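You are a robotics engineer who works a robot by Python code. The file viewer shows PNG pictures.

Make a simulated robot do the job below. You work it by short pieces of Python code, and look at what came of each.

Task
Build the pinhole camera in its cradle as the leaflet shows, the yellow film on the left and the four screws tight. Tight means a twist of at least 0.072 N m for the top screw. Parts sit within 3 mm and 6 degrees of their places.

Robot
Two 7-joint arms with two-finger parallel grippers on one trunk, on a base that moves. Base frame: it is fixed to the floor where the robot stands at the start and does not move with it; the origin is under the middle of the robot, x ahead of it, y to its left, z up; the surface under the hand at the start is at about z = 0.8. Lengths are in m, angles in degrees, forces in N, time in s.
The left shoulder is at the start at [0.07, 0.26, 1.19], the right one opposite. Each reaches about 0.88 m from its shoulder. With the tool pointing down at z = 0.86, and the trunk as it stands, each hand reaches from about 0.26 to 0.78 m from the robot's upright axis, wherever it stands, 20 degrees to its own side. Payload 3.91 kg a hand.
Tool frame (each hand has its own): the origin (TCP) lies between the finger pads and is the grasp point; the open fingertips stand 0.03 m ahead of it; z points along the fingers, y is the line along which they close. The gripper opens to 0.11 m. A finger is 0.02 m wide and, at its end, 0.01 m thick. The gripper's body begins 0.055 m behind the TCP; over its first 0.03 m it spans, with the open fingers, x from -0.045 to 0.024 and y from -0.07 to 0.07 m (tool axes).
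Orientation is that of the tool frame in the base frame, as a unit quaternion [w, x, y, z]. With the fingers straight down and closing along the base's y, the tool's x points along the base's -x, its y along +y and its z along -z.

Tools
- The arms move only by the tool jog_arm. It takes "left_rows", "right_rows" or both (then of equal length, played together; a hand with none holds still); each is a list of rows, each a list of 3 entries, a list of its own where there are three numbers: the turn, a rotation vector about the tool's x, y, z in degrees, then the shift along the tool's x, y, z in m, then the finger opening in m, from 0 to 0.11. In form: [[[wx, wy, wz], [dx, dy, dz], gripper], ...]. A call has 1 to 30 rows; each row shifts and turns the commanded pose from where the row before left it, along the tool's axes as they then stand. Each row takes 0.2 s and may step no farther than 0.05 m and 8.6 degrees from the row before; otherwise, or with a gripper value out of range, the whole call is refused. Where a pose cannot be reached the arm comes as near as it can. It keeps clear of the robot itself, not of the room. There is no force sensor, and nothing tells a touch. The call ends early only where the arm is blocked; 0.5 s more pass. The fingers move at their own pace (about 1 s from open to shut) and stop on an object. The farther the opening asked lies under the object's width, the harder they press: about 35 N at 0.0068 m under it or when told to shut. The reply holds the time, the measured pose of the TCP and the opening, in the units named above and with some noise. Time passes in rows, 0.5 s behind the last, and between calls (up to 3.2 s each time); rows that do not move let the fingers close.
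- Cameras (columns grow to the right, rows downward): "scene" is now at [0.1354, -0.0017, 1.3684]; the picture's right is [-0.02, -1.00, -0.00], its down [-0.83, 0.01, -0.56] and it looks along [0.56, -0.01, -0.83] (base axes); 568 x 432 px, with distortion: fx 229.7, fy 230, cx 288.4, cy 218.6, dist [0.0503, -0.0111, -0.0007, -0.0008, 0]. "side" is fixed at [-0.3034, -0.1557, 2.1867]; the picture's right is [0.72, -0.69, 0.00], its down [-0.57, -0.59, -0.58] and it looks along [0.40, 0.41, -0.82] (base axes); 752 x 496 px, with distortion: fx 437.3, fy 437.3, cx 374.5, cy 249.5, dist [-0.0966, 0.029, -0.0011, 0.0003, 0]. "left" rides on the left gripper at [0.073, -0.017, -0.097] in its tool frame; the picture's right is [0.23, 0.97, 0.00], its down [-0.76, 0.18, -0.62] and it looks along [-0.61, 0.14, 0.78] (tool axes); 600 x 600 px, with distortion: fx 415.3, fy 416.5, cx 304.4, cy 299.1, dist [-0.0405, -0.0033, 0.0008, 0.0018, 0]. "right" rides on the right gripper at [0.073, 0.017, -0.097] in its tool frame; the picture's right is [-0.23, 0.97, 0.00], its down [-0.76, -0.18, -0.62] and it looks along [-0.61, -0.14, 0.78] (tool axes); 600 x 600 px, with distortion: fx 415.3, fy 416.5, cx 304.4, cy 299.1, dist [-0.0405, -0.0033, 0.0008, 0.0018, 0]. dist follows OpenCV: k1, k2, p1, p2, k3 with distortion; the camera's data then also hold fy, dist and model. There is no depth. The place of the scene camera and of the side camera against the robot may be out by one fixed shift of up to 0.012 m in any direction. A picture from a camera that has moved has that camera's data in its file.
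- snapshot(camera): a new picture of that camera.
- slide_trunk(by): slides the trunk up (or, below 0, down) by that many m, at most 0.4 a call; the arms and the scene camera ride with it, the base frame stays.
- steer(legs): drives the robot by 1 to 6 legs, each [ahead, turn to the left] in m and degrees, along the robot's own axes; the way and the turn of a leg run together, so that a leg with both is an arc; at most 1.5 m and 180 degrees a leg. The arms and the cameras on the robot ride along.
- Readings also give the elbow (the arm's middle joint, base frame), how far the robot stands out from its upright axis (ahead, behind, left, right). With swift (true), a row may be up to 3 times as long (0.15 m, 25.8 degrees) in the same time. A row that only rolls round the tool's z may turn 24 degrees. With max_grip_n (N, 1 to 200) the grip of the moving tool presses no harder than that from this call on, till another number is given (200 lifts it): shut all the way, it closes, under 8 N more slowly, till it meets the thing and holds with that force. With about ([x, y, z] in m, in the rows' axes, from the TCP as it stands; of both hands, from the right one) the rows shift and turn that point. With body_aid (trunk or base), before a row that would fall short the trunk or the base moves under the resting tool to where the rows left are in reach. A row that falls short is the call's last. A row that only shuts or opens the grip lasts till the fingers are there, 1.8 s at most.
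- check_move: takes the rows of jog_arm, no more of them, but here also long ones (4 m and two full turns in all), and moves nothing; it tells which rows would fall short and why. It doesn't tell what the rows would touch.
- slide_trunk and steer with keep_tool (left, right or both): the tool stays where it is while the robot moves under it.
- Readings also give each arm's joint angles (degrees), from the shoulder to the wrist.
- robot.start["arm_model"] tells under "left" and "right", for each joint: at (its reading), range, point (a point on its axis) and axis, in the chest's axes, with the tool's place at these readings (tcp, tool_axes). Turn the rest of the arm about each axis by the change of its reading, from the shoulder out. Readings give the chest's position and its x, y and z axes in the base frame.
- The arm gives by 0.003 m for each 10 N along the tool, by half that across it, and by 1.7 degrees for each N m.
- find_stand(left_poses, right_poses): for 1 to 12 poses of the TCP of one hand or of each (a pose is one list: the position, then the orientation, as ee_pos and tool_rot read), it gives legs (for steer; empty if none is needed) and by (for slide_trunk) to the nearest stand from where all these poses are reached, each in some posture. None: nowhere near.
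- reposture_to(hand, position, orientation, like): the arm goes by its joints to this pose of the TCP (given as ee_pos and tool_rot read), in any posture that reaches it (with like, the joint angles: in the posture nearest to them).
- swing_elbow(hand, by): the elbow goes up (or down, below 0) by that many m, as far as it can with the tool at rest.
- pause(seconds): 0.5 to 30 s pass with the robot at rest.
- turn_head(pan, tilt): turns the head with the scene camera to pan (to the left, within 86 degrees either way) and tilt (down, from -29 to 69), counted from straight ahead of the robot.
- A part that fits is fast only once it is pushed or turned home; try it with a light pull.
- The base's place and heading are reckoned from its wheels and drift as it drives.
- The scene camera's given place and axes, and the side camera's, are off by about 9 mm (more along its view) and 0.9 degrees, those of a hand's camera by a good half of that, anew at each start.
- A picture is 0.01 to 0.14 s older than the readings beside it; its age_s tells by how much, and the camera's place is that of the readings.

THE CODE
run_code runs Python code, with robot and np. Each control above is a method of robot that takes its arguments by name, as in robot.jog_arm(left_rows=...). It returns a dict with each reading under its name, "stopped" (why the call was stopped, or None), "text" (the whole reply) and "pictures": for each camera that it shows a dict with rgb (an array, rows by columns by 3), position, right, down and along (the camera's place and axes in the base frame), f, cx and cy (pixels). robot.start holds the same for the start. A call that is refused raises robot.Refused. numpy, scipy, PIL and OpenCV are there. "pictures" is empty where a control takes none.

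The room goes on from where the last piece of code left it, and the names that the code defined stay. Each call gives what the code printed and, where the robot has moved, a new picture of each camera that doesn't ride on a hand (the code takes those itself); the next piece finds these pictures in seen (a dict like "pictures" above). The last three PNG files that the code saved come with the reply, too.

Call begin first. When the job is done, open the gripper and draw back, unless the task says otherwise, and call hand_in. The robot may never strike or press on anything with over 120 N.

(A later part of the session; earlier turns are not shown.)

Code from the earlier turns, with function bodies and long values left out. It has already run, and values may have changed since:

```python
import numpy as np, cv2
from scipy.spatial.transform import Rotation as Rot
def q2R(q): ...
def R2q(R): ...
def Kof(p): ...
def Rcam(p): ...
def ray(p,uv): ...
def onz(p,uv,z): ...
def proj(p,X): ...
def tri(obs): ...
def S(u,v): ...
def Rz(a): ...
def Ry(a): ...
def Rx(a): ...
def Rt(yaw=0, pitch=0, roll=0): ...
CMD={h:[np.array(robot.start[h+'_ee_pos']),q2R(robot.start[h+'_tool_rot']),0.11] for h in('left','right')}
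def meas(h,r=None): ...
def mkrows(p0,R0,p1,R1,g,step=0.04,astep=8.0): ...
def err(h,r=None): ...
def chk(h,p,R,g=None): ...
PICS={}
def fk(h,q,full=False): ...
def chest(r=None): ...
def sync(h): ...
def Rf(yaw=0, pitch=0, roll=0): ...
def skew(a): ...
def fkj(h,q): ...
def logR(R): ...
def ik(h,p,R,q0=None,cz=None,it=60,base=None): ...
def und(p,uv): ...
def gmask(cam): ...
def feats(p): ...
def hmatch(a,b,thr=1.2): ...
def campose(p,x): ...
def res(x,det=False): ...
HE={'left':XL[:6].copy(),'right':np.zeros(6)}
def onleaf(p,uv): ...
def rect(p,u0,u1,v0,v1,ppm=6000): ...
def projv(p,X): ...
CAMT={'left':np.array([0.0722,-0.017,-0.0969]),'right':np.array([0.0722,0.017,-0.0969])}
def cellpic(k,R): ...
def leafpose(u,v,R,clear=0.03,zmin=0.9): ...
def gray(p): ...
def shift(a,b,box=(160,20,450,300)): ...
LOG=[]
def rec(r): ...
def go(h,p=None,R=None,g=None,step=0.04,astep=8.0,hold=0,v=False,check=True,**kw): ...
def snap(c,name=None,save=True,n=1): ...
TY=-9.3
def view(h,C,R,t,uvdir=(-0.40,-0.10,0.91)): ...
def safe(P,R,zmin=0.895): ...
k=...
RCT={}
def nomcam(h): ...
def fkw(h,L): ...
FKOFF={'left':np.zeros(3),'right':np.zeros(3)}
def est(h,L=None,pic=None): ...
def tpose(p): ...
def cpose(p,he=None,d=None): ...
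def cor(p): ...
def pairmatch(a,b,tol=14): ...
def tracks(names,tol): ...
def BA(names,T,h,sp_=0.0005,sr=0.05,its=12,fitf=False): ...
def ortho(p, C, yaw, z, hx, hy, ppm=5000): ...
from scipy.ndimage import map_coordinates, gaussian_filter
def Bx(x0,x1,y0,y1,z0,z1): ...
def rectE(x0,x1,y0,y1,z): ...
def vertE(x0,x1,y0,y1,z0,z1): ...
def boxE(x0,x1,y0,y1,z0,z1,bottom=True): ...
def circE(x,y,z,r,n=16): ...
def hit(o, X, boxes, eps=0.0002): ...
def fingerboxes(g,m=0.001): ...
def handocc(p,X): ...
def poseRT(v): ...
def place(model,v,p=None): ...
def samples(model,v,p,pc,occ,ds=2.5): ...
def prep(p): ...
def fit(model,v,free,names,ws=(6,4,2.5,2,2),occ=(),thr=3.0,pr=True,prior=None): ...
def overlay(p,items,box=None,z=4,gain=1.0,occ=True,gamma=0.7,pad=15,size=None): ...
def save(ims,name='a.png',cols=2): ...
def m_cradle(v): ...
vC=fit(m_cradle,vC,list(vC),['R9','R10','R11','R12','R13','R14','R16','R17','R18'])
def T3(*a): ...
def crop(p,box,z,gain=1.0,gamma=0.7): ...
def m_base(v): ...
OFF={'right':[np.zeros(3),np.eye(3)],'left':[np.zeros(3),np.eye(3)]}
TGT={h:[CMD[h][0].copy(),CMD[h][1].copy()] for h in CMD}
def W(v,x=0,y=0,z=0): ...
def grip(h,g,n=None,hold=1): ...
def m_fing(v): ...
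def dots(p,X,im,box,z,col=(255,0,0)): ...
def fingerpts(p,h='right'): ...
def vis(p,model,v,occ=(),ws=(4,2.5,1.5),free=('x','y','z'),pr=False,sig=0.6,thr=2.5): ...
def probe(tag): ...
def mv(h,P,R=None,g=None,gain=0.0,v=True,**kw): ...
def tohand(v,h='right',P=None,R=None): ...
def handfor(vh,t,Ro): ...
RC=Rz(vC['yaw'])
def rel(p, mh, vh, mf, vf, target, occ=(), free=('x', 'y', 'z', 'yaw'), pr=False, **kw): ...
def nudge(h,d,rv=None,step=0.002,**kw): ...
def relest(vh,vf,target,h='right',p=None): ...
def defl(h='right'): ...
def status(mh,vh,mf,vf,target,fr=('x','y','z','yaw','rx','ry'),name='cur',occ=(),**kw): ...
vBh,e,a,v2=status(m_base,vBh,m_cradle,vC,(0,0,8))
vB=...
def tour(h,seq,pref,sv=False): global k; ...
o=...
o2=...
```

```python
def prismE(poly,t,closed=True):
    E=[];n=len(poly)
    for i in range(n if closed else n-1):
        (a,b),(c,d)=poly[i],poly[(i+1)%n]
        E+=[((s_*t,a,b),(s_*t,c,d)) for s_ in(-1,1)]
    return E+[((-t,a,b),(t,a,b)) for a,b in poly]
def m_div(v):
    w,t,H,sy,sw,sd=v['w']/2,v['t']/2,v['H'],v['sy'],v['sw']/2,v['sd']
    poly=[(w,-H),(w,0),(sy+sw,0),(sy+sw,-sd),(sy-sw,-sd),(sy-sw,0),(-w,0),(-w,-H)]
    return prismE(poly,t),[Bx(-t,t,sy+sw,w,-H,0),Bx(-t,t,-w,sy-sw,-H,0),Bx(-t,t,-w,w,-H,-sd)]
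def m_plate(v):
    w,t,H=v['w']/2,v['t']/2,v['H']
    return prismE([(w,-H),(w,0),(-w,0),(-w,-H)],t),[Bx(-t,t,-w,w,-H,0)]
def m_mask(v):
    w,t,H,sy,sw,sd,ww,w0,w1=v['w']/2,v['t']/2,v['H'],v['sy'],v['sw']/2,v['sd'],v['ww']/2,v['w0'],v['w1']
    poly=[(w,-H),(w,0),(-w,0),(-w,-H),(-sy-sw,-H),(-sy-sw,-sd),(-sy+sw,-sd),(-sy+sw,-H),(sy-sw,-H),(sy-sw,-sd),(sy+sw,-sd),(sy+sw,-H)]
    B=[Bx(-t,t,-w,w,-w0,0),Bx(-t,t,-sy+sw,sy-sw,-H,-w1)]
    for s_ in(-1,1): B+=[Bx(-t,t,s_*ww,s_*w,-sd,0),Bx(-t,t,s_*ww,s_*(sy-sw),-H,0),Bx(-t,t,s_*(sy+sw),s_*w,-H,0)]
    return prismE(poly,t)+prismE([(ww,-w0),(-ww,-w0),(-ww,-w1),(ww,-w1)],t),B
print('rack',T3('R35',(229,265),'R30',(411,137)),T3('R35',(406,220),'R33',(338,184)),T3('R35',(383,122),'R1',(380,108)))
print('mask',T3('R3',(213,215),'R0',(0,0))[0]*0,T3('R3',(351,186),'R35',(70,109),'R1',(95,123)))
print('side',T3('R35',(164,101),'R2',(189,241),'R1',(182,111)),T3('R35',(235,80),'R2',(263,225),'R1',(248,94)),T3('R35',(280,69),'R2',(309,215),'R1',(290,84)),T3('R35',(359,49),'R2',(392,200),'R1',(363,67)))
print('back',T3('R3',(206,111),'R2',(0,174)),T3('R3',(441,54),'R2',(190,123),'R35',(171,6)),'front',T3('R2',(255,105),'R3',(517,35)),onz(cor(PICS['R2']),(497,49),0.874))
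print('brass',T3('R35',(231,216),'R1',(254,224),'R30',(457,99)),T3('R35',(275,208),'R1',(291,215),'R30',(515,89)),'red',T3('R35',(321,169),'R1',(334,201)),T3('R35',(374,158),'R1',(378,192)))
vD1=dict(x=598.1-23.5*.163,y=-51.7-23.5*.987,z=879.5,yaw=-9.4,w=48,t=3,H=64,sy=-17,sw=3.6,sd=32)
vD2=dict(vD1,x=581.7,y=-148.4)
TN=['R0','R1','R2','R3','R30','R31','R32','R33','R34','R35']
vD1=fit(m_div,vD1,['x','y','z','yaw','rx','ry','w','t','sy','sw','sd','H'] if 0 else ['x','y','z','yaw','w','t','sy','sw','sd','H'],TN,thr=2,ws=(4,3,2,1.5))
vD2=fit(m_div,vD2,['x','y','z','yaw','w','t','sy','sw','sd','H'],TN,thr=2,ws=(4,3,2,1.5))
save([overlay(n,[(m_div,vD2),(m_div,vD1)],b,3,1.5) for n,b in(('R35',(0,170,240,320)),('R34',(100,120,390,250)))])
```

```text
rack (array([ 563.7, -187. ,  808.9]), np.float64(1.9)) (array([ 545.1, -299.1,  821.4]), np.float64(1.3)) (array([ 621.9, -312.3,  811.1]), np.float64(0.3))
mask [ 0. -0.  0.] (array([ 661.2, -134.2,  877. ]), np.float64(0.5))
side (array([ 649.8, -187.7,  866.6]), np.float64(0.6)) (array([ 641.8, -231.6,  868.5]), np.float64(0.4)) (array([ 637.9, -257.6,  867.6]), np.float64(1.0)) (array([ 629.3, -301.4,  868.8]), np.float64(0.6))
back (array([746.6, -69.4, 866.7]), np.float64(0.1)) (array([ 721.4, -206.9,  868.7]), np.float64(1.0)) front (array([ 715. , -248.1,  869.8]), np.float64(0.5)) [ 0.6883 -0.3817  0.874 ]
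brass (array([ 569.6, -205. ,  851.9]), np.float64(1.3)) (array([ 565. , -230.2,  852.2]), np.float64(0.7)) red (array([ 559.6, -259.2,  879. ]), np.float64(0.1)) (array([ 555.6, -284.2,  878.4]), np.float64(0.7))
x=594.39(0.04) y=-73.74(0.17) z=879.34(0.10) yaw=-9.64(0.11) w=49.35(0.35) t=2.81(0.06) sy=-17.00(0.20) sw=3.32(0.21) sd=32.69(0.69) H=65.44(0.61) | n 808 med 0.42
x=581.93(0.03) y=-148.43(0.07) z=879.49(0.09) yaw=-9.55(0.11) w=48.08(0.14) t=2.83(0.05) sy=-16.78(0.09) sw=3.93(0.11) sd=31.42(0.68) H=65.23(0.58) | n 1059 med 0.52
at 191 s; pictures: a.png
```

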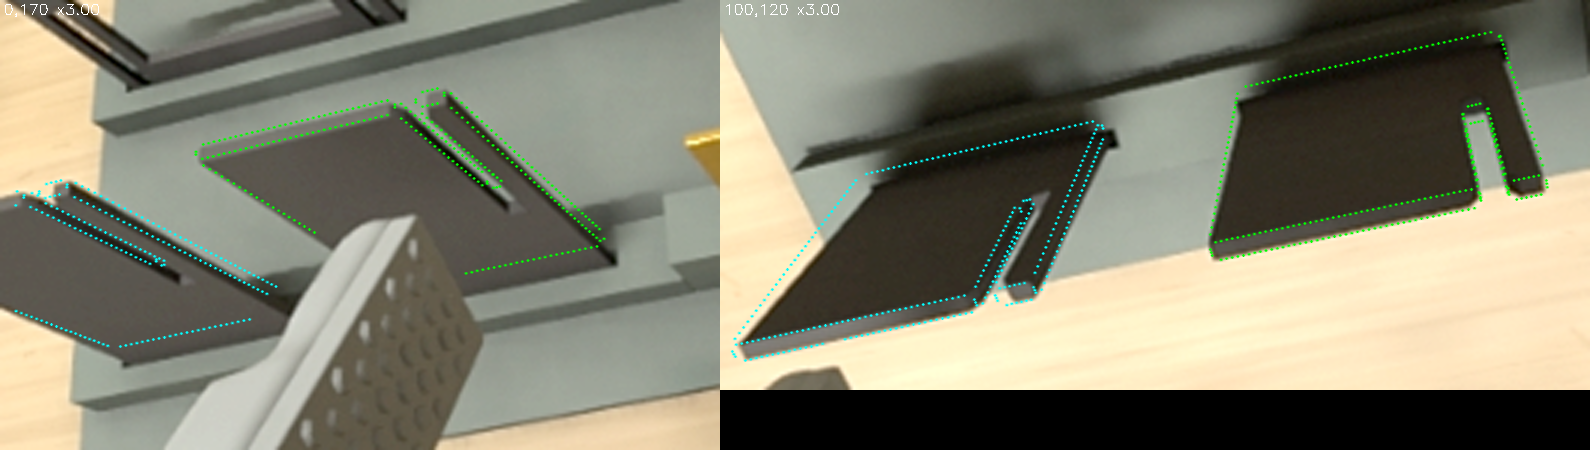

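```python
vD2.update(ry=4,w=48,t=3,sy=-17,sw=3.6,sd=36,H=68,rx=0)
vD2=fit(m_div,vD2,['x','y','z','yaw','rx','ry','w','t','sy','sw','sd','H'],TN,thr=2,ws=(4,3,2,2,1.5))
vD1=dict(vD2,x=594.2,y=-75.4)
vD1=fit(m_div,vD1,['x','y','z','yaw','rx','ry','w','t','sy','sw','sd','H'],TN,thr=2,ws=(4,3,2,2,1.5))
save([overlay(n,[(m_div,vD2),(m_div,vD1)],b,3,1.5) for n,b in(('R35',(0,170,240,320)),('R34',(100,120,390,250)))])
```

```text
x=581.95(0.03) y=-148.55(0.07) z=879.49(0.08) yaw=-9.49(0.08) rx=-0.12(0.11) ry=3.17(0.06) w=47.81(0.11) t=2.72(0.05) sy=-16.90(0.07) sw=4.02(0.09) sd=38.33(0.48) H=69.76(0.30) | n 1446 med 0.32
x=594.31(0.04) y=-74.59(0.10) z=879.35(0.10) yaw=-9.48(0.08) rx=0.01(0.14) ry=2.64(0.07) w=47.54(0.14) t=2.74(0.05) sy=-16.75(0.10) sw=3.96(0.15) sd=39.31(0.49) H=71.69(0.45) | n 1098 med 0.24
at 191 s; pictures: a.png
```

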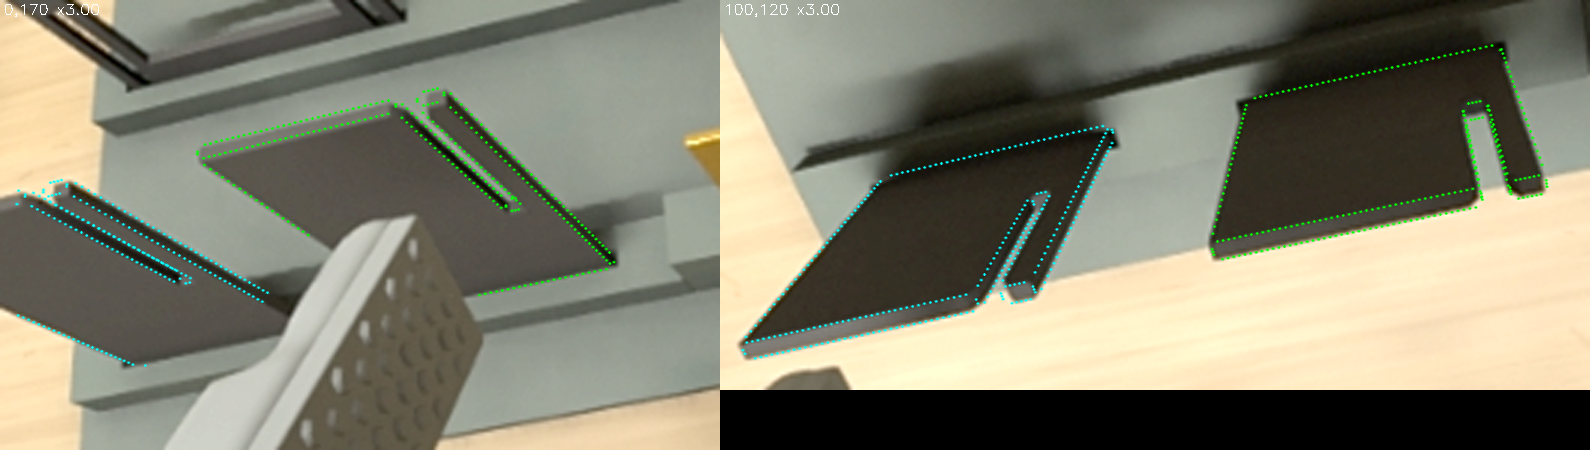

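```python
def upright(v,Hb):
    b=W(v,0,0,-Hb+3);u=dict(v);u.update(x=b[0]*1000,y=b[1]*1000,rx=0,ry=0);return u
def show(p,items,box=(100,0,520,330),z=3,gain=1.3,name='a.png',fing=False):
    im=overlay(p,items,box,z,gain)
    if fing: dots(p,fingerpts(p),im,box[:2],z)
    save(im,name)
mv('right',[0.56,-0.15,1.0],Rt(140),0.02)
uD=upright(vD1,76)
mv('right',W(uD,0,0,70),Rt(uD['yaw']+90),gain=0.3)
mv('right',W(uD,0,0,40),step=0.005,gain=0.3)
p=snap('right','cur',save=False,n=2)
v2=fit(m_div,vD1,['x','y','z','ry'],[p],thr=2,ws=(3,2,1.5),prior=dict(x=.6,y=.6,z=.6))
show(p,[(m_div,v2)],fing=True)
```

```text
right tgt [ 560. -150. 1000.] err [-0.7  1.6 -0.1] [ 0.   -0.09 -0.22] open 0.0206
right tgt [591.  -74.  949.3] err [0.9 1.8 0.1] [-0.1  -0.    0.02] open 0.0206
right tgt [591.  -74.  919.3] err [-0.7 -1.5  0.1] [-0.21  0.12 -0.02] open 0.0206
x=594.01(0.12) y=-75.34(0.19) z=879.26(0.49) ry=2.99(0.09) | n 235 med 0.21
at 198 s; pictures: scene, side, a.png
```

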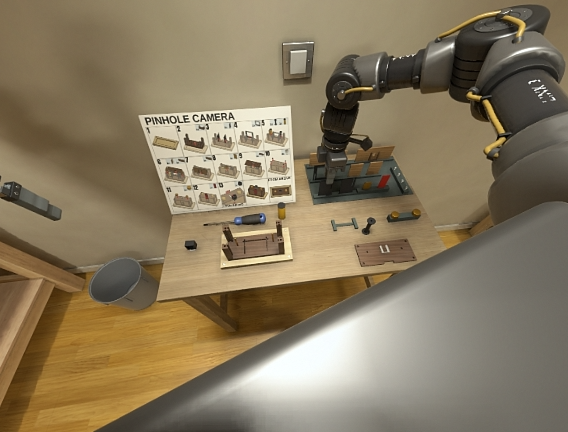

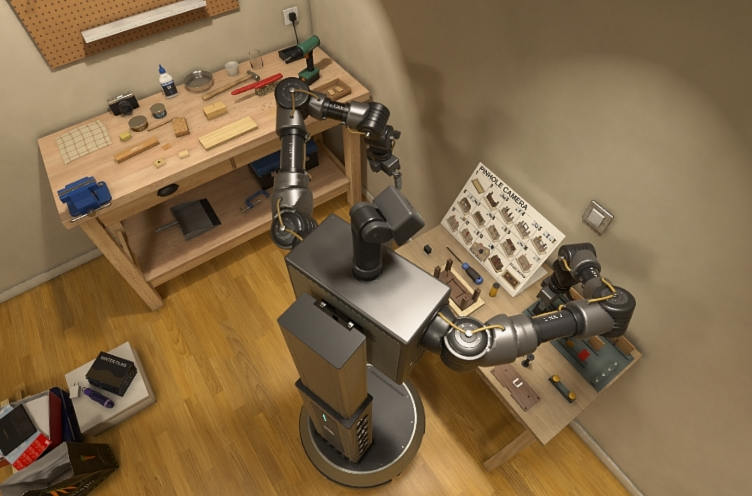

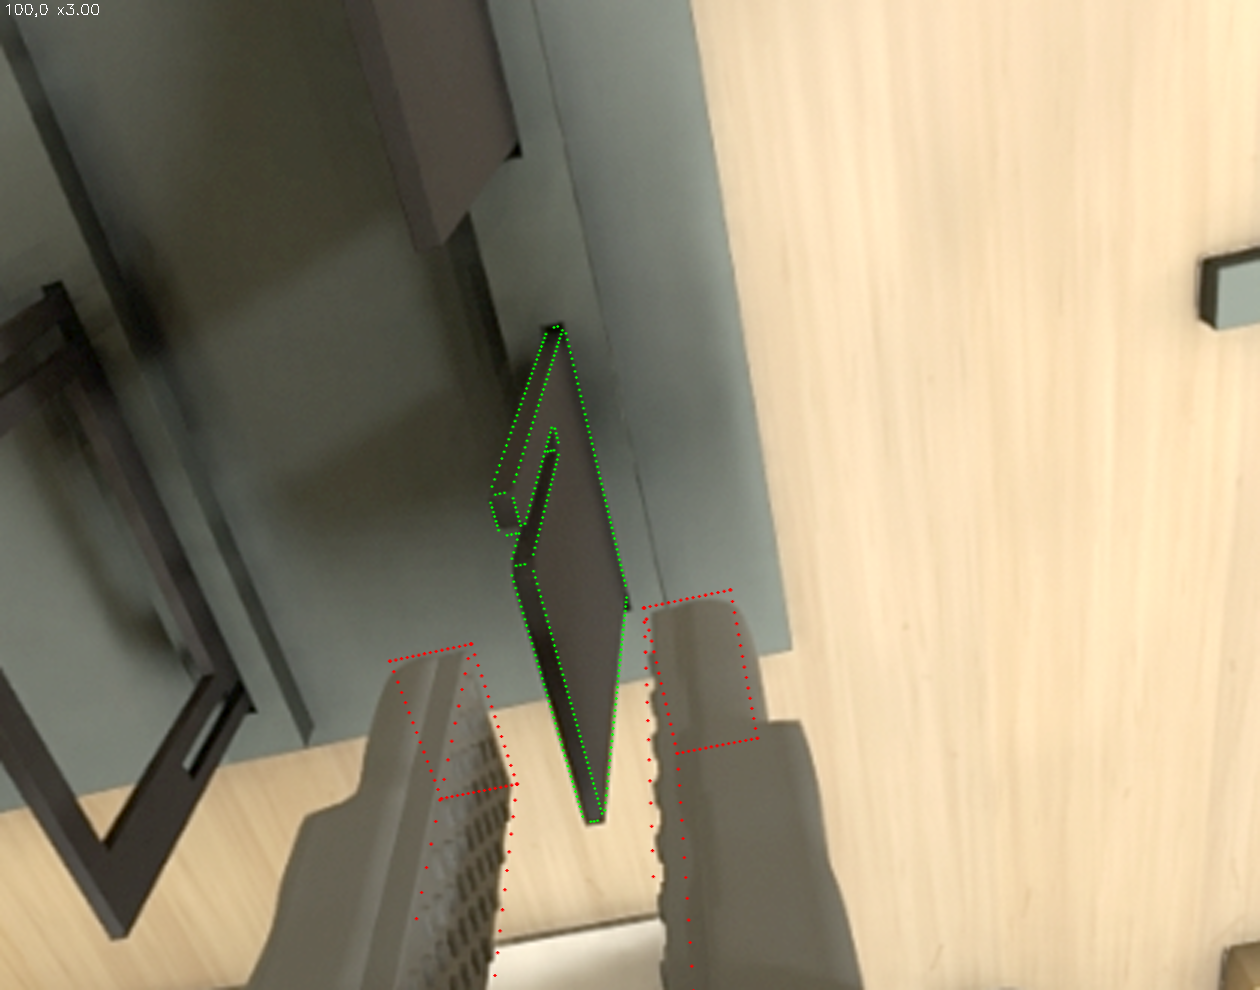

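```python
def settle(h,P=None,n=2,tol=0.5,g=0.7):
    P=TGT[h][0].copy() if P is None else P
    for i in range(n):
        e=(est(h)[0]-P)*1000;e[2]*=0.5
        if np.abs(e).max()<tol: break
        nudge(h,-g*e)
    print('settled',np.round((est(h)[0]-P)*1000,1))
uD=upright(v2,76)
mv('right',W(uD,0,0,10),step=0.004,v=False);mv('right',W(uD,0,0,2),step=0.002,v=False);settle('right')
grip('right',0.0,40,hold=2);print(defl())
vh=tohand(uD);print({k_:round(vh[k_],2) for k_ in('x','y','z','yaw','rx','ry')})
nudge('right',[0,0,12],step=0.002);print(defl())
nudge('right',[0,0,90],step=0.015)
p=snap('right','H1',save=False,n=3);vh.update(H=77,y=0,w=47.8,sd=38.5)
vh=fit(m_div,vh,['x','y','yaw','rx','ry','H'],[p],thr=2,ws=(5,3,2,1.5))
show(p,[(m_div,vh)],(180,60,420,330),4)
```

```text
settled [-0.2  0.2 -0.1]
opening 0.0018 
[-0.3 -0.1 -0.4]
{'x': np.float64(0.02), 'y': np.float64(0.1), 'z': np.float64(1.75), 'yaw': np.float64(-90.07), 'rx': np.float64(-179.84), 'ry': np.float64(0.04)}
[-0.4 -0.5  0.7]
x=-0.44(0.13) y=0.04(0.16) yaw=-89.59(0.42) rx=-180.05(0.38) ry=-0.04(0.16) H=76.59(1.91) | n 164 med 0.15
at 205 s; pictures: scene, side, a.png
```

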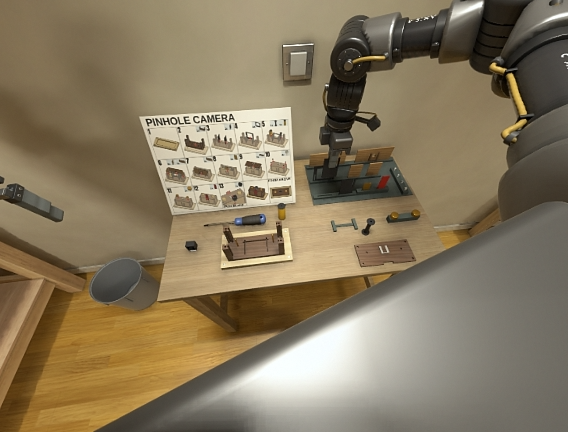

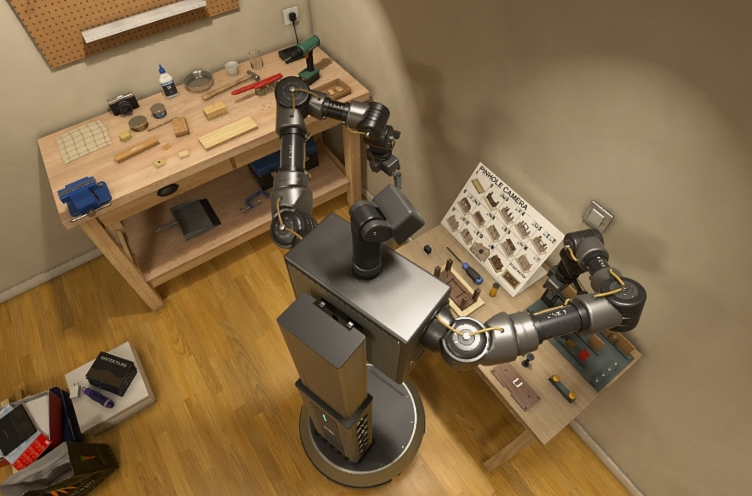

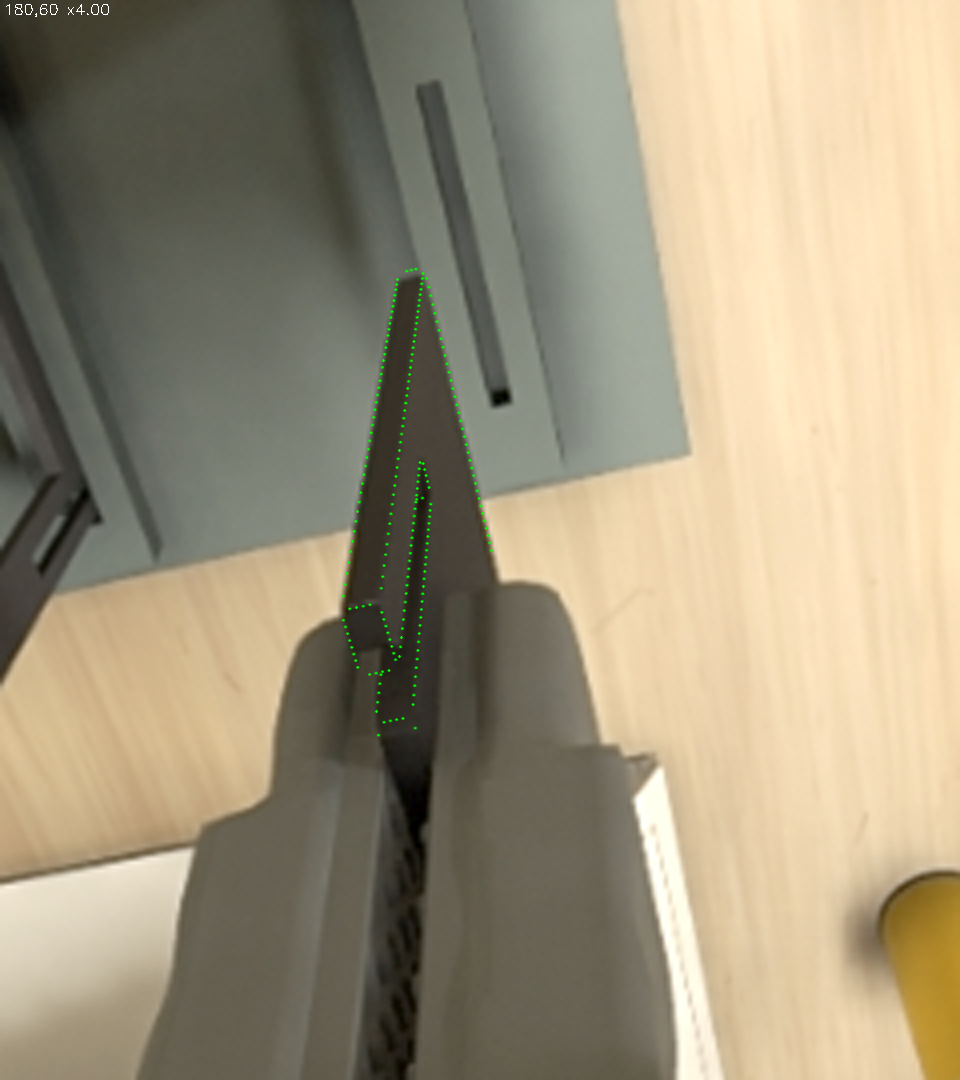

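```python
sync('left');TGT['left']=[CMD['left'][0].copy(),CMD['left'][1].copy()]
print(CMD['left'])
CL=W(vB,0,20,20)
seq=[(CL,Rf(-60,30),0.29),(CL,Rf(-99,50),0.27),(CL,Rf(-70,60),0.29),(CL,Rf(-40,55),0.28),(CL,Rt(-100),0.27),(CL,Rt(-150),0.27),(CL,Rt(-50),0.27),(CL,Rf(-130,40),0.27)]
for C,R,t in seq:
    P=view('left',C,R,t);print(P,safe(P,R,0.905),ik('left',P,R,[100,20,-110,100,-60,0,0]))
```

```text
[array([0.4544, 0.5663, 1.1389]), array([[ 0.9836, -0.0322,  0.1772],
       [-0.0315, -0.9995, -0.0068],
       [ 0.1773,  0.0011, -0.9842]]), 0.11]
[0.4499 0.2668 1.0104] True (array([  92.,   16., -101.,  117.,  -53.,  -19.,  -63.]), 0.0, 27, array([0.389, 0.613, 1.287]))
[0.4865 0.3097 0.9669] True (array([  79.,   26.,  -99.,   92.,  -39.,   23., -128.]), 0.0, 44, array([0.351, 0.677, 1.208]))
[0.4316 0.3408 0.9652] True (array([  57.,   44.,  -85.,  118.,  -24.,   -9., -118.]), 0.0, 26, array([0.241, 0.762, 1.127]))
[0.3877 0.2983 0.967 ] True (array([  39.,   33.,  -74.,  135.,  -26.,  -62., -107.]), 0.0, 9, array([0.222, 0.696, 1.03 ]))
[0.4587 0.2584 0.9926] True (array([ 104.,   -7., -115.,   95.,  -62.,   11.,   83.]), 0.0, 16, array([0.402, 0.467, 1.358]))
[0.4884 0.2479 0.9926] True (array([ 103.,   -9., -116.,   85.,  -63.,   15.,   27.]), 0.0, 14, array([0.402, 0.451, 1.351]))
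[0.4315 0.2423 0.9926] True (array([ 103.,   -8., -112.,   98.,  -64.,    9.,  138.]), 0.0, 15, array([0.402, 0.457, 1.354]))
[0.5139 0.2671 0.9808] True (array([  95.,    1., -124.,   68.,  -37.,   53., -145.]), 0.0, 23, array([0.408, 0.523, 1.297]))
at 205 s; pictures: none, as the robot has not moved
```

```python
i0=len(LOG)
mv('left',[0.46,0.42,1.08],Rf(-40,20),v=False)
order=[3,2,1,7,0,5,4,6]
oL=tour('left',[seq[i] for i in order],'L')
mv('left',[0.45,0.36,1.05],Rt(-120),v=False)
FKOFF['left']=np.mean([np.array(L['left_ee_pos'])-fkw('left',L)[0] for L in LOG[i0:]],0);print(FKOFF)
RCT.pop('left',None)
for n in oL: PICS[n].pop('tp',None)
RCT['left']=Rot.from_matrix([PICS[n]['eR'].T@Rcam(PICS[n]) for n in oL]).mean().as_matrix();CAMT['left']=np.array([0.0724,-0.017,-0.0964])
save([overlay(n,[(m_base,vB),(m_cradle,vC)],(0,0,600,400),1.3) for n in oL[:4]])
```

```text
['L36', 'L37', 'L38', 'L39', 'L40', 'L41', 'L42', 'L43']
{'left': array([ 0.0003, -0.0001,  0.0004]), 'right': array([ 0.0001,  0.0001, -0.0006])}
at 225 s; pictures: scene, side, a.png
```

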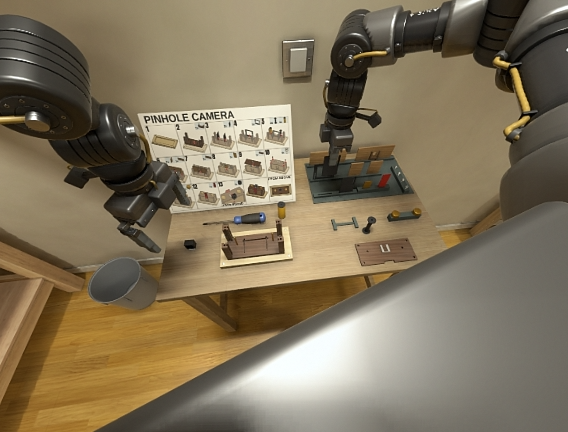

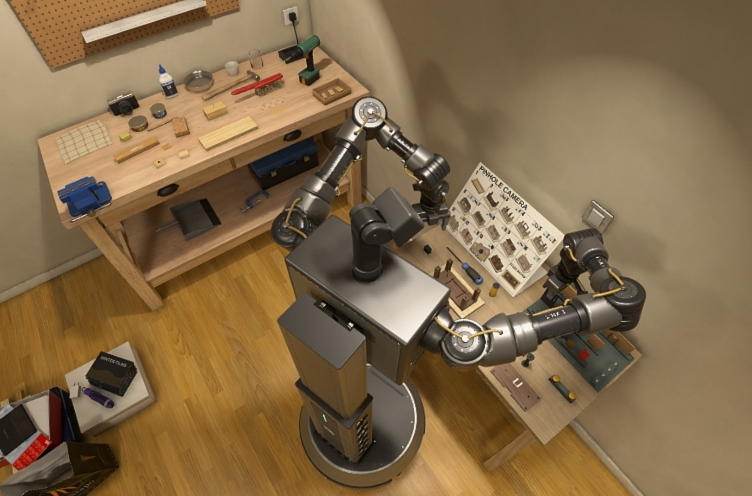

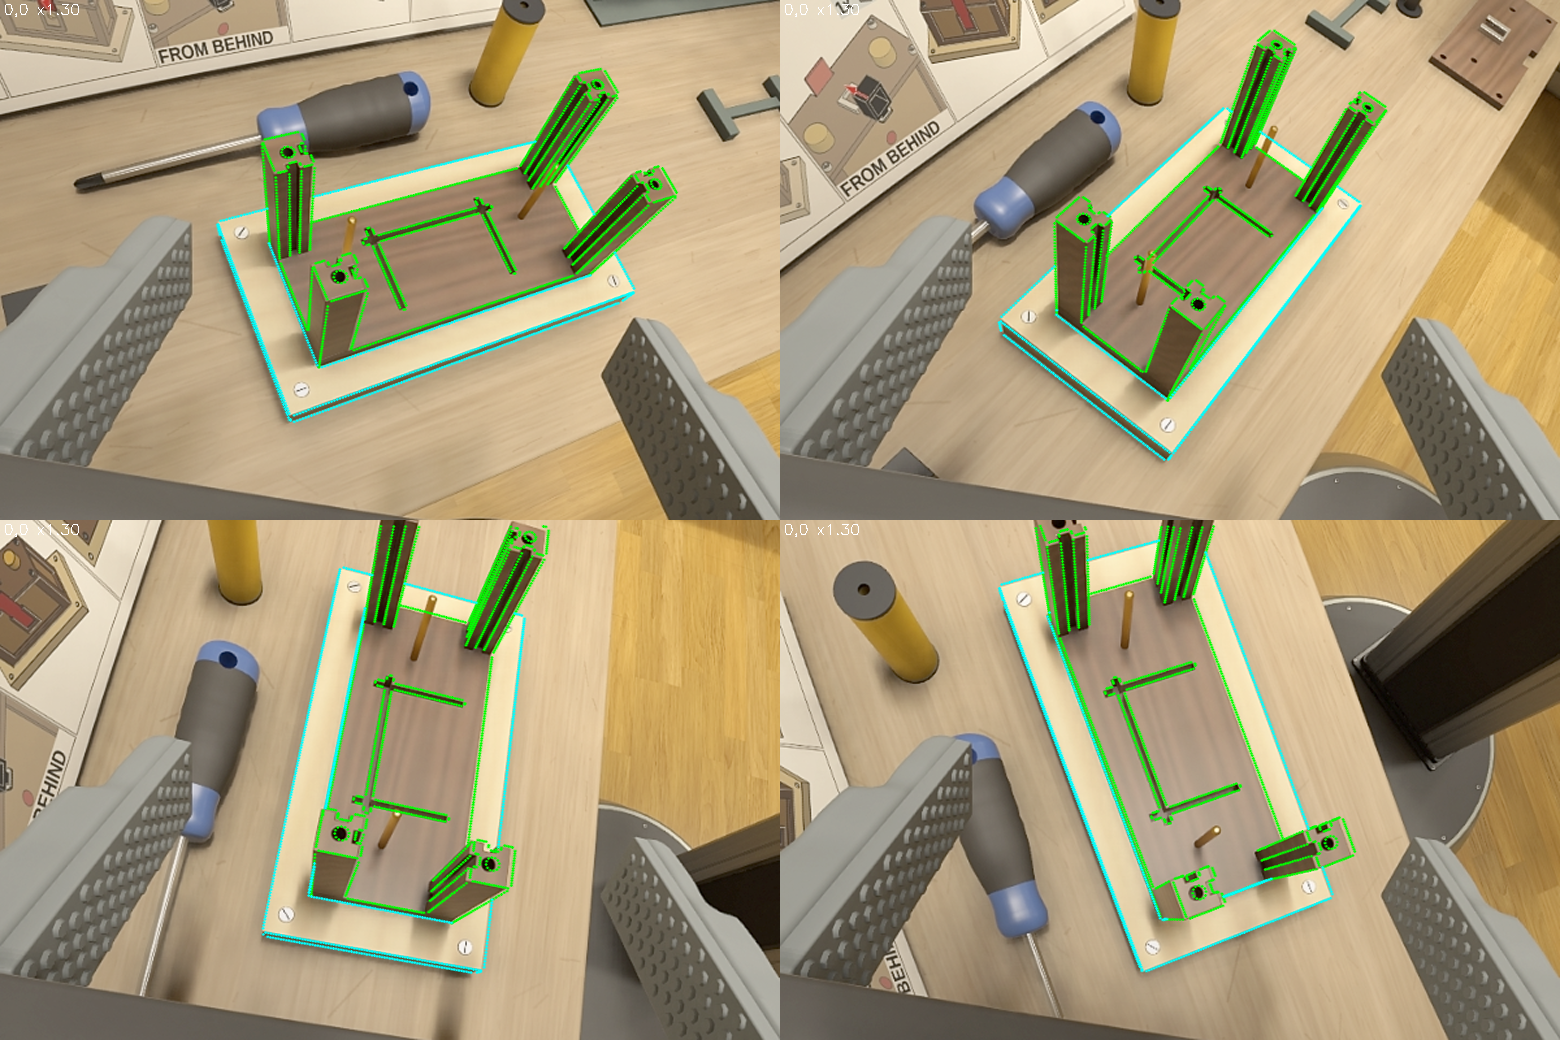

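```python
def edges(model,v,p,w,occ=(),thr=2.5):
    pc=cor(p);si,ts,E=samples(model,v,p,pc,occ)
    if not len(si): return np.zeros((0,3)),np.zeros((0,2)),np.zeros((0,2)),np.zeros(0)
    X=E[si,0]+(E[si,1]-E[si,0])*ts[:,None];uv=projv(pc,X);d=E[si,1]-E[si,0];tt=projv(pc,X+1e-4*d/np.linalg.norm(d,axis=1)[:,None])-uv;tt/=np.linalg.norm(tt,axis=1)[:,None];nn=np.c_[-tt[:,1],tt[:,0]]
    s_=np.arange(-w-1,w+1.01,0.25);G=0
    for im in prep(p):
        pf=0
        for a in(-1,0,1):
            Q=uv[:,None]+s_[None,:,None]*nn[:,None]+a*tt[:,None];pf=pf+map_coordinates(im,[Q[...,1],Q[...,0]],order=1,mode='nearest')/3
        G=G+(pf[:,4:]-pf[:,:-4])**2
    G=np.sqrt(G/3);sc_=s_[2:-2];G=gaussian_filter(G,(0,1.0))
    pk=np.zeros_like(G,bool);pk[:,1:-1]=(G[:,1:-1]>=G[:,:-2])&(G[:,1:-1]>G[:,2:])
    Sg=np.where(pk,G*np.exp(-0.5*(sc_/(0.7*w))**2),0);j=np.clip(Sg.argmax(1),1,G.shape[1]-2);ii=np.arange(len(j))
    g0,g1,g2=G[ii,j-1],G[ii,j],G[ii,j+1];off=sc_[j]+0.25*np.clip(0.5*(g0-g2)/np.minimum(g0-2*g1+g2,-1e-6),-.5,.5)
    ok=(g1>thr)&(Sg.max(1)>0);return X[ok],(uv+off[:,None]*nn)[ok],nn[ok],np.minimum(1,g1[ok]/(4*thr))
def alledges(p,items,w,occ=()):
    D=[edges(m,v,p,w,[it for j,it in enumerate(items) if j!=i]+list(occ)) for i,(m,v) in enumerate(items)]
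    return [np.concatenate([d[j] for d in D]) for j in range(4)]
def projc(p,he,d,X):
    o,R=cpose(p,he,d);q=dict(p);q['position']=o;q['right'],q['down'],q['along']=R.T;return projv(q,X)
def gn(rs,x,wt,pw,c,x0=None,eps=1e-6):
    x0=np.zeros(len(x)) if x0 is None else x0;r=rs(x);J=np.array([(rs(x+eps*e)-r)/eps for e in np.eye(len(x))]).T;dx=np.zeros(len(x))
    for it in range(8):
        rr=r+J@dx;Wt=wt/(1+(rr/c)**2);H=J.T@(J*Wt[:,None])+np.diag(pw**2);dx=-np.linalg.solve(H,J.T@(Wt*r)+pw**2*(x-x0))
    return x+dx,np.sqrt(np.diag(np.linalg.inv(H))),np.median(np.abs(r+J@dx))
def camfit(p,items,occ=(),ws=(3,2,1.5),st=0.0005,sr=0.05,pr=False):
    p['d']=np.zeros(6)
    for w in ws:
        X,tg,nn,wt=alledges(p,items,w,occ)
        if len(X)<10: print('few edges');return
        p['d'],sd_,md=gn(lambda d:((projc(p,None,d,X)-tg)*nn).sum(1),p['d'],wt*0.3,np.r_[[1/st]*3,[1/np.radians(sr)]*3],max(.4,w/5))
    if pr: print('cam d',np.round(p['d'][:3]*1000,2),np.round(np.degrees(p['d'][3:]),2),'sd',np.round(sd_[:3]*1000,2),'n',len(X),'med %.2f'%md)
FIX=[(m_base,vB),(m_cradle,vC)]
ps=[PICS[n] for n in oL];x=np.r_[HE['left'],np.zeros(6*len(ps))]
for w in(5,3,2,1.5):
    D=[alledges(p,FIX,w) for p in ps]
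    x,sd_,md=gn(lambda x:np.concatenate([((projc(p,x[:6],x[6+6*i:12+6*i],D[i][0])-D[i][1])*D[i][2]).sum(1) for i,p in enumerate(ps)]),x,np.concatenate([d[3] for d in D])*0.3,np.r_[[20]*6,np.tile([1/0.0004]*3+[1/np.radians(0.04)]*3,len(ps))],max(.4,w/5))
    HE['left']=x[:6].copy()
    for i,p in enumerate(ps): p['d']=x[6+6*i:12+6*i].copy()
print(np.round(x[:3]*1000,2),np.round(np.degrees(x[3:6]),2),np.round(sd_[:3]*1000,2),md)
for p in ps: print(np.round(p['d'][:3]*1000,1),np.round(np.degrees(p['d'][3:]),2))
p=PICS[oL[0]];im=crop(p,(0,120,600,400),2.5);save(dots(p,fingerpts(p),im,(0,120),2.5))
```

```text
[-3.28  0.83  8.47] [-0.04 -0.53 -0.05] [0.19 0.19 0.16] 0.17605288646990216
[-0.2 -0.3 -0.5] [ 0.01  0.   -0.01]
[0.3 0.6 0.1] [0.02 0.   0.04]
[-0.3  0.2  0.3] [-0.01 -0.   -0.04]
[-0.3 -0.1 -0. ] [ 0.01  0.01 -0.01]
[-0.1 -0.5  0.6] [-0.03  0.    0.02]
[-0.2 -0.4  0. ] [-0.01  0.    0.  ]
[-0.2 -0.1 -0.2] [ 0.   -0.01  0.  ]
[-0.6 -0.5 -0.4] [-0.02  0.02 -0.  ]
at 225 s; pictures: a.png
```

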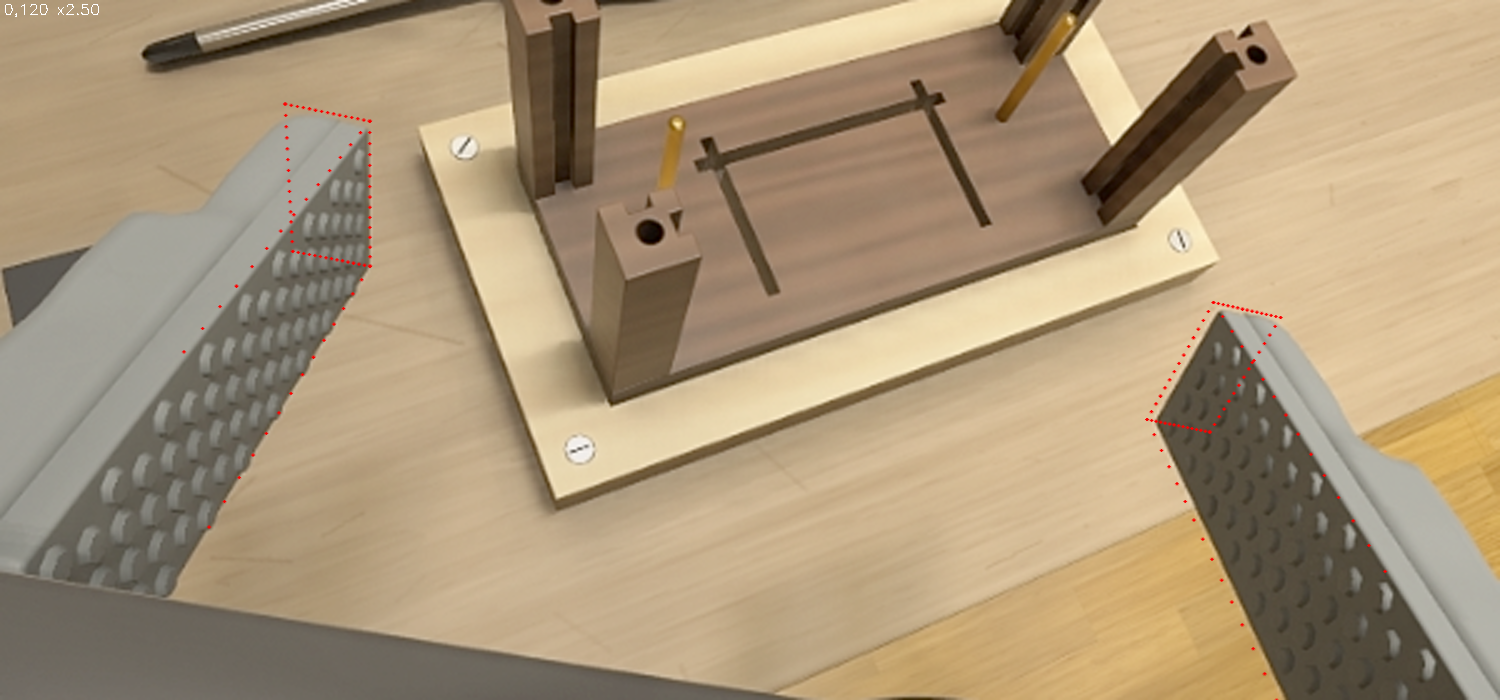

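```python
def hpose(p):
    P,R=tpose(p)
    if 'd' not in p: return P,R
    o=cpose(p,d=np.zeros(6))[0];Rd=cv2.Rodrigues(p['d'][3:])[0];return o+Rd@(P-o)+p['d'][:3],Rd@R
def HAND(h):
    def f(p):
        if p['cam']==h: return hpose(p)
        if 'pair' in p: return hpose(p['pair'])
        return est(h,LOG[p['li']])
    return f
def tohand(v,h='right',P=None,R=None):
    if P is None: P,R=est(h)
    t,Ro=poseRT(v);t2=R.T@(t-P);e=Rot.from_matrix(R.T@Ro).as_euler('ZYX',degrees=True)
    v=dict(v);v.update(x=t2[0]*1000,y=t2[1]*1000,z=t2[2]*1000,yaw=e[0],ry=e[1],rx=e[2],inhand=True,_hand=HAND(h));return v
def handocc(p,X):
    if p.get('cam') not in HE: return np.zeros(len(X),bool)
    P,R=hpose(p);o=cpose(p)[0];h=p['cam'];oth='left' if h=='right' else 'right'
    out=hit((o-P)@R,(X-P)@R,fingerboxes(p['open']),0)
    if 'li' in p:
        L=LOG[p['li']];P,R=est(oth,L);out|=hit((o-P)@R,(X-P)@R,fingerboxes(L[oth+'_opening'])+[Bx(-.05,.11,-.05,.05,-.25,-.075)],0)
    return out
vh['_hand']=HAND('right')
def look(mh,vh,target,tyaw,fr=(),left=True,occ=(),pt=(0,0,0),pr=True,ws=(3,2,1.5),prior=None,h='right',n=2):
    # point pt of the held part, in the base-part frame, minus target
    oth='left' if h=='right' else 'right'
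    p=snap(h,'cur',save=False,n=n);ps=[p];oc=[(mh,vh)]+list(occ);camfit(p,FIX,oc)
    if left:
        q=snap(oth,'cur2',save=False,n=n);q['pair']=p;camfit(q,FIX,oc);ps.append(q)
    if fr: vh=fit(mh,vh,list(fr),ps,ws=ws,occ=FIX+list(occ),thr=2,pr=pr,prior=prior)
    _,_,t,R=place(mh,vh,p);tf,Rb=poseRT(vB)
    e=Rb.T@(t+R@np.array(pt)/1000-tf)*1000-np.array(target);a=np.degrees(logR(Rb.T@R@Rz(tyaw).T))
    df=np.round(RB.T@(hpose(p)[0]-CMD[h][0]-OFF[h][0])*1000,1)
    print('e',np.round(e,2),'a',np.round(a,2),'defl',df);return vh,e,a
RB=Rz(vB['yaw'])
def both(mh,vh,c,r=60,z=5,gain=1.3,extra=(),name='a.png',names=('cur','cur2')):
    ims=[]
    for n in names:
        u,w=projv(cor(PICS[n]),c)[0];u=int(np.clip(u,r,600-r));w=int(np.clip(w,r,600-r))
        ims.append(overlay(n,[(mh,vh)]+FIX+list(extra),(u-r,w-r,u+r,w+r),z,gain))
    save(ims,name)
def watch(C,R,t): mv('left',view('left',C,R,t),R,v=False,hold=1)
watch(W(vB,0,33,20),Rf(-90,66),0.30);print(TGT['left'][0])
def handat(vh,pt,xyz,tyaw,R=None):
    Ro=RB@Rz(tyaw) if R is None else R;return handfor(vh,W(vB,*xyz)-Ro@np.array(pt)/1000,Ro)
vh.update(yaw=-90,y=0.04)
bot=(0,0,-vh['H'])
mv('right',*handat(vh,bot,(0,-30,90),90),step=0.03)
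mv('right',*handat(vh,bot,(0,33,85),90),gain=.3)
mv('right',*handat(vh,bot,(0,33,30),90),step=0.01,gain=.3)
mv('right',*handat(vh,bot,(0,33,12),90),step=0.004,gain=.3)
vh,e,a=look(m_div,vh,(0,33,0),90,fr=('x','y','z','yaw','rx','ry','H','w'),pt=bot,prior=dict(yaw=.15,z=.6))
both(m_div,vh,W(vB,0,33,20),110,3.4)
```

```text
[0.4775 0.3762 0.9591]
right tgt [454.6 171.9 991.9] err [0.1 0.3 1.8] [ 0.15 -0.07 -0.06] open 0.0018
right tgt [464.9 234.  986.9] err [0.5 1.  0.2] [ 0.11 -0.06 -0.13] open 0.0018
right tgt [464.9 234.  931.9] err [ 0.5  0.2 -0.3] [ 0.12 -0.06 -0.11] open 0.0018
right tgt [464.9 234.  913.9] err [ 1.3  0.8 -0.2] [ 0.15 -0.09 -0.17] open 0.0018
x=-0.64(0.11) y=0.07(0.09) z=2.36(0.33) yaw=-90.05(0.14) rx=-180.11(0.19) ry=-0.17(0.10) H=76.97(0.43) w=47.89(0.16) | n 308 med 0.22
e [ 0.59  1.06 11.27] a [ 0.03 -0.11 -0.15] defl [ 0.3  0.7 -0.1]
at 237 s; pictures: scene, side, a.png
```

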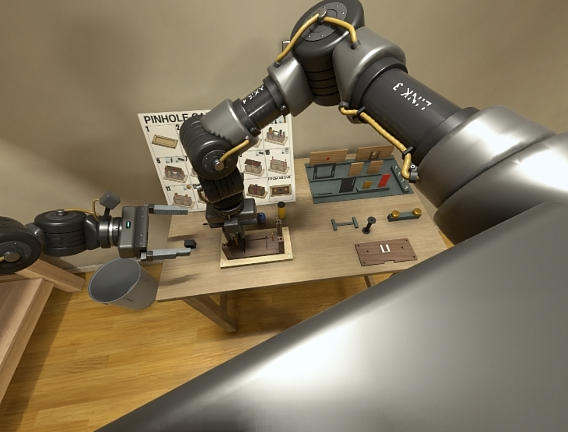

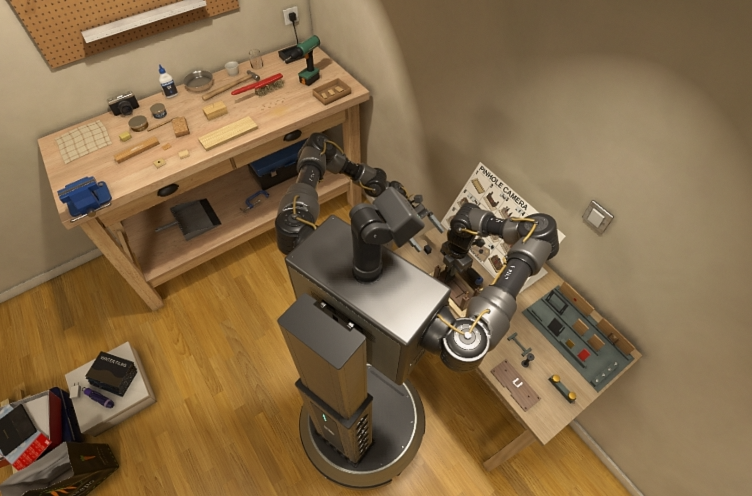

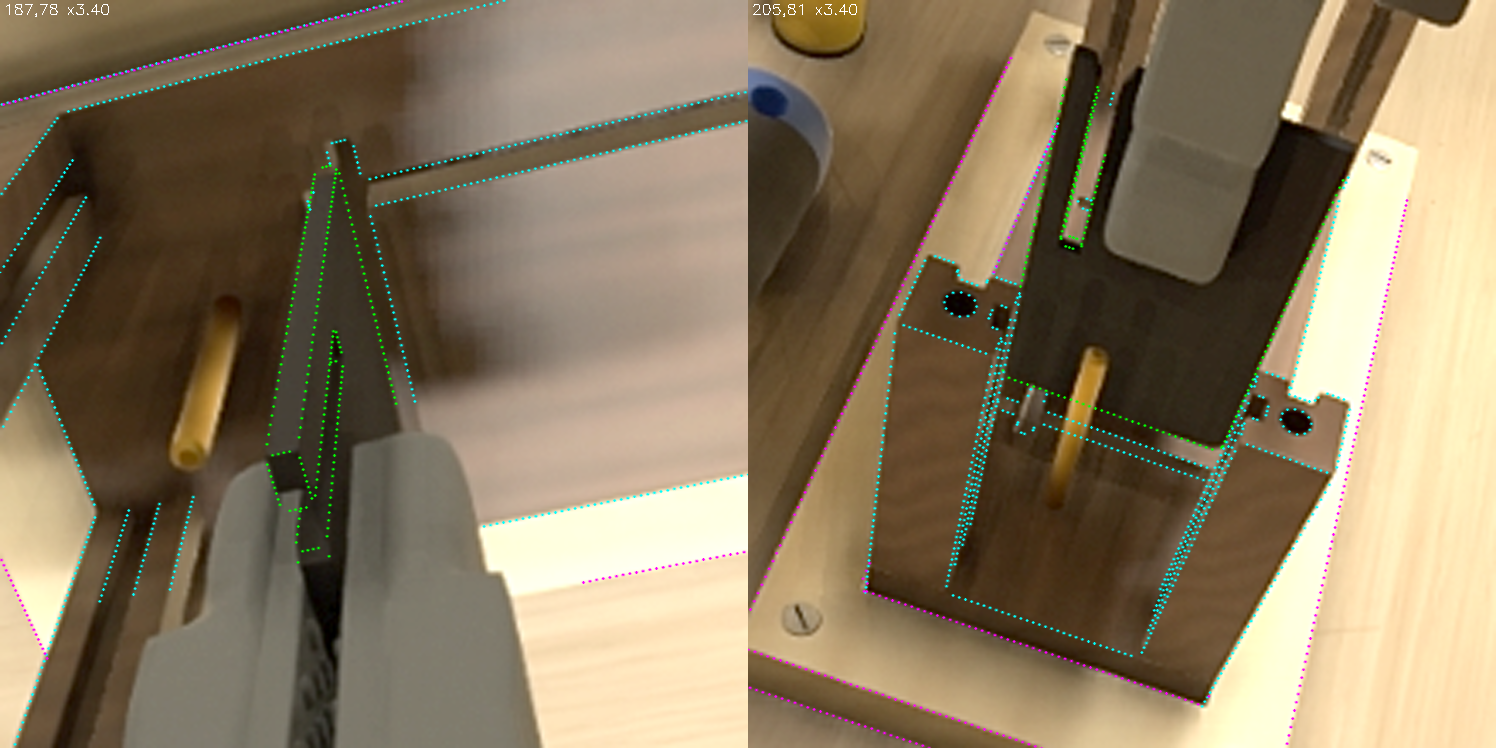

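```python
def servo(mh,vh,target,tyaw,pt,z,tol=0.25,n=5,occ=(),h='right',g=0.75,left=False,fr=(),atol=0.15,**kw):
    for i in range(n+1):
        vh,e,a=look(mh,vh,target,tyaw,pt=pt,left=left,occ=occ,h=h,fr=fr,pr=False,n=1,**kw)
        if (np.abs(e[:2]).max()<tol and abs(e[2]-z)<0.7 and np.abs(a).max()<2*atol) or i==n: break
        c=-g*e;c[2]=(z-e[2])*(1 if abs(z-e[2])>2 else 0.7)
        da=np.where(np.abs(a)>atol,-0.7*a,0)
        # turn about the point pt
        _,_,t,R=place(mh,vh,PICS['cur']);lever=(t+R@np.array(pt)/1000-hpose(PICS['cur'])[0])*1000
        nudge(h,RB@c-np.cross(RB@np.radians(da),lever),RB@da if da.any() else None)
    return vh,e,a
vh,e,a=servo(m_div,vh,(0,33,0),90,bot,4,tol=0.5,n=2)
vh,e,a=servo(m_div,vh,(0,33,0),90,bot,1.2)
for i in range(3):
    nudge('right',[0,0,-1.2],step=0.0006);vh,e,a=look(m_div,vh,(0,33,0),90,pt=bot,left=False)
vh,e,a=look(m_div,vh,(0,33,0),90,fr=('x','z','rx'),pt=bot)
both(m_div,vh,W(vB,10,33,5),70,5.3)
```

```text
e [ 0.59  1.06 11.27] a [ 0.03 -0.11 -0.15] defl [ 0.3  0.7 -0.1]
e [ 0.64 -1.12  4.51] a [ 0.01 -0.12 -0.14] defl [ 0.8 -0.6  0.4]
e [-0.48  0.46  4.77] a [ 0.03 -0.09 -0.14] defl [0.2 0.1 1. ]
e [-0.48  0.46  4.78] a [ 0.03 -0.09 -0.14] defl [0.2 0.1 1. ]
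e [-0.08 -0.3   0.7 ] a [ 0.03 -0.13 -0.12] defl [ 0.2 -0.3  0.5]
e [-0.16 -0.32  0.64] a [ 0.03 -0.13 -0.12] defl [ 0.  -0.6  0.1]
e [-0.16 -0.07  1.48] a [ 0.04 -0.12 -0.13] defl [-0.1 -0.6  0.6]
e [-0.98  0.15  0.26] a [ 0.02 -0.12 -0.13] defl [-0.9 -0.3  0.5]
e [-0.71 -0.38 -0.94] a [ 0.04 -0.1  -0.12] defl [-0.6 -0.9  0.5]
e [-0.36 -0.39 -1.33] a [ 0.02 -0.1  -0.12] defl [-0.3 -0.9  1.4]
x=-0.72(0.11) z=2.83(0.32) rx=-180.44(0.20) | n 236 med 0.23
e [-0.   -0.39 -1.81] a [ 0.02 -0.43 -0.12] defl [-0.3 -0.9  1.4]
at 242 s; pictures: scene, side, a.png
```

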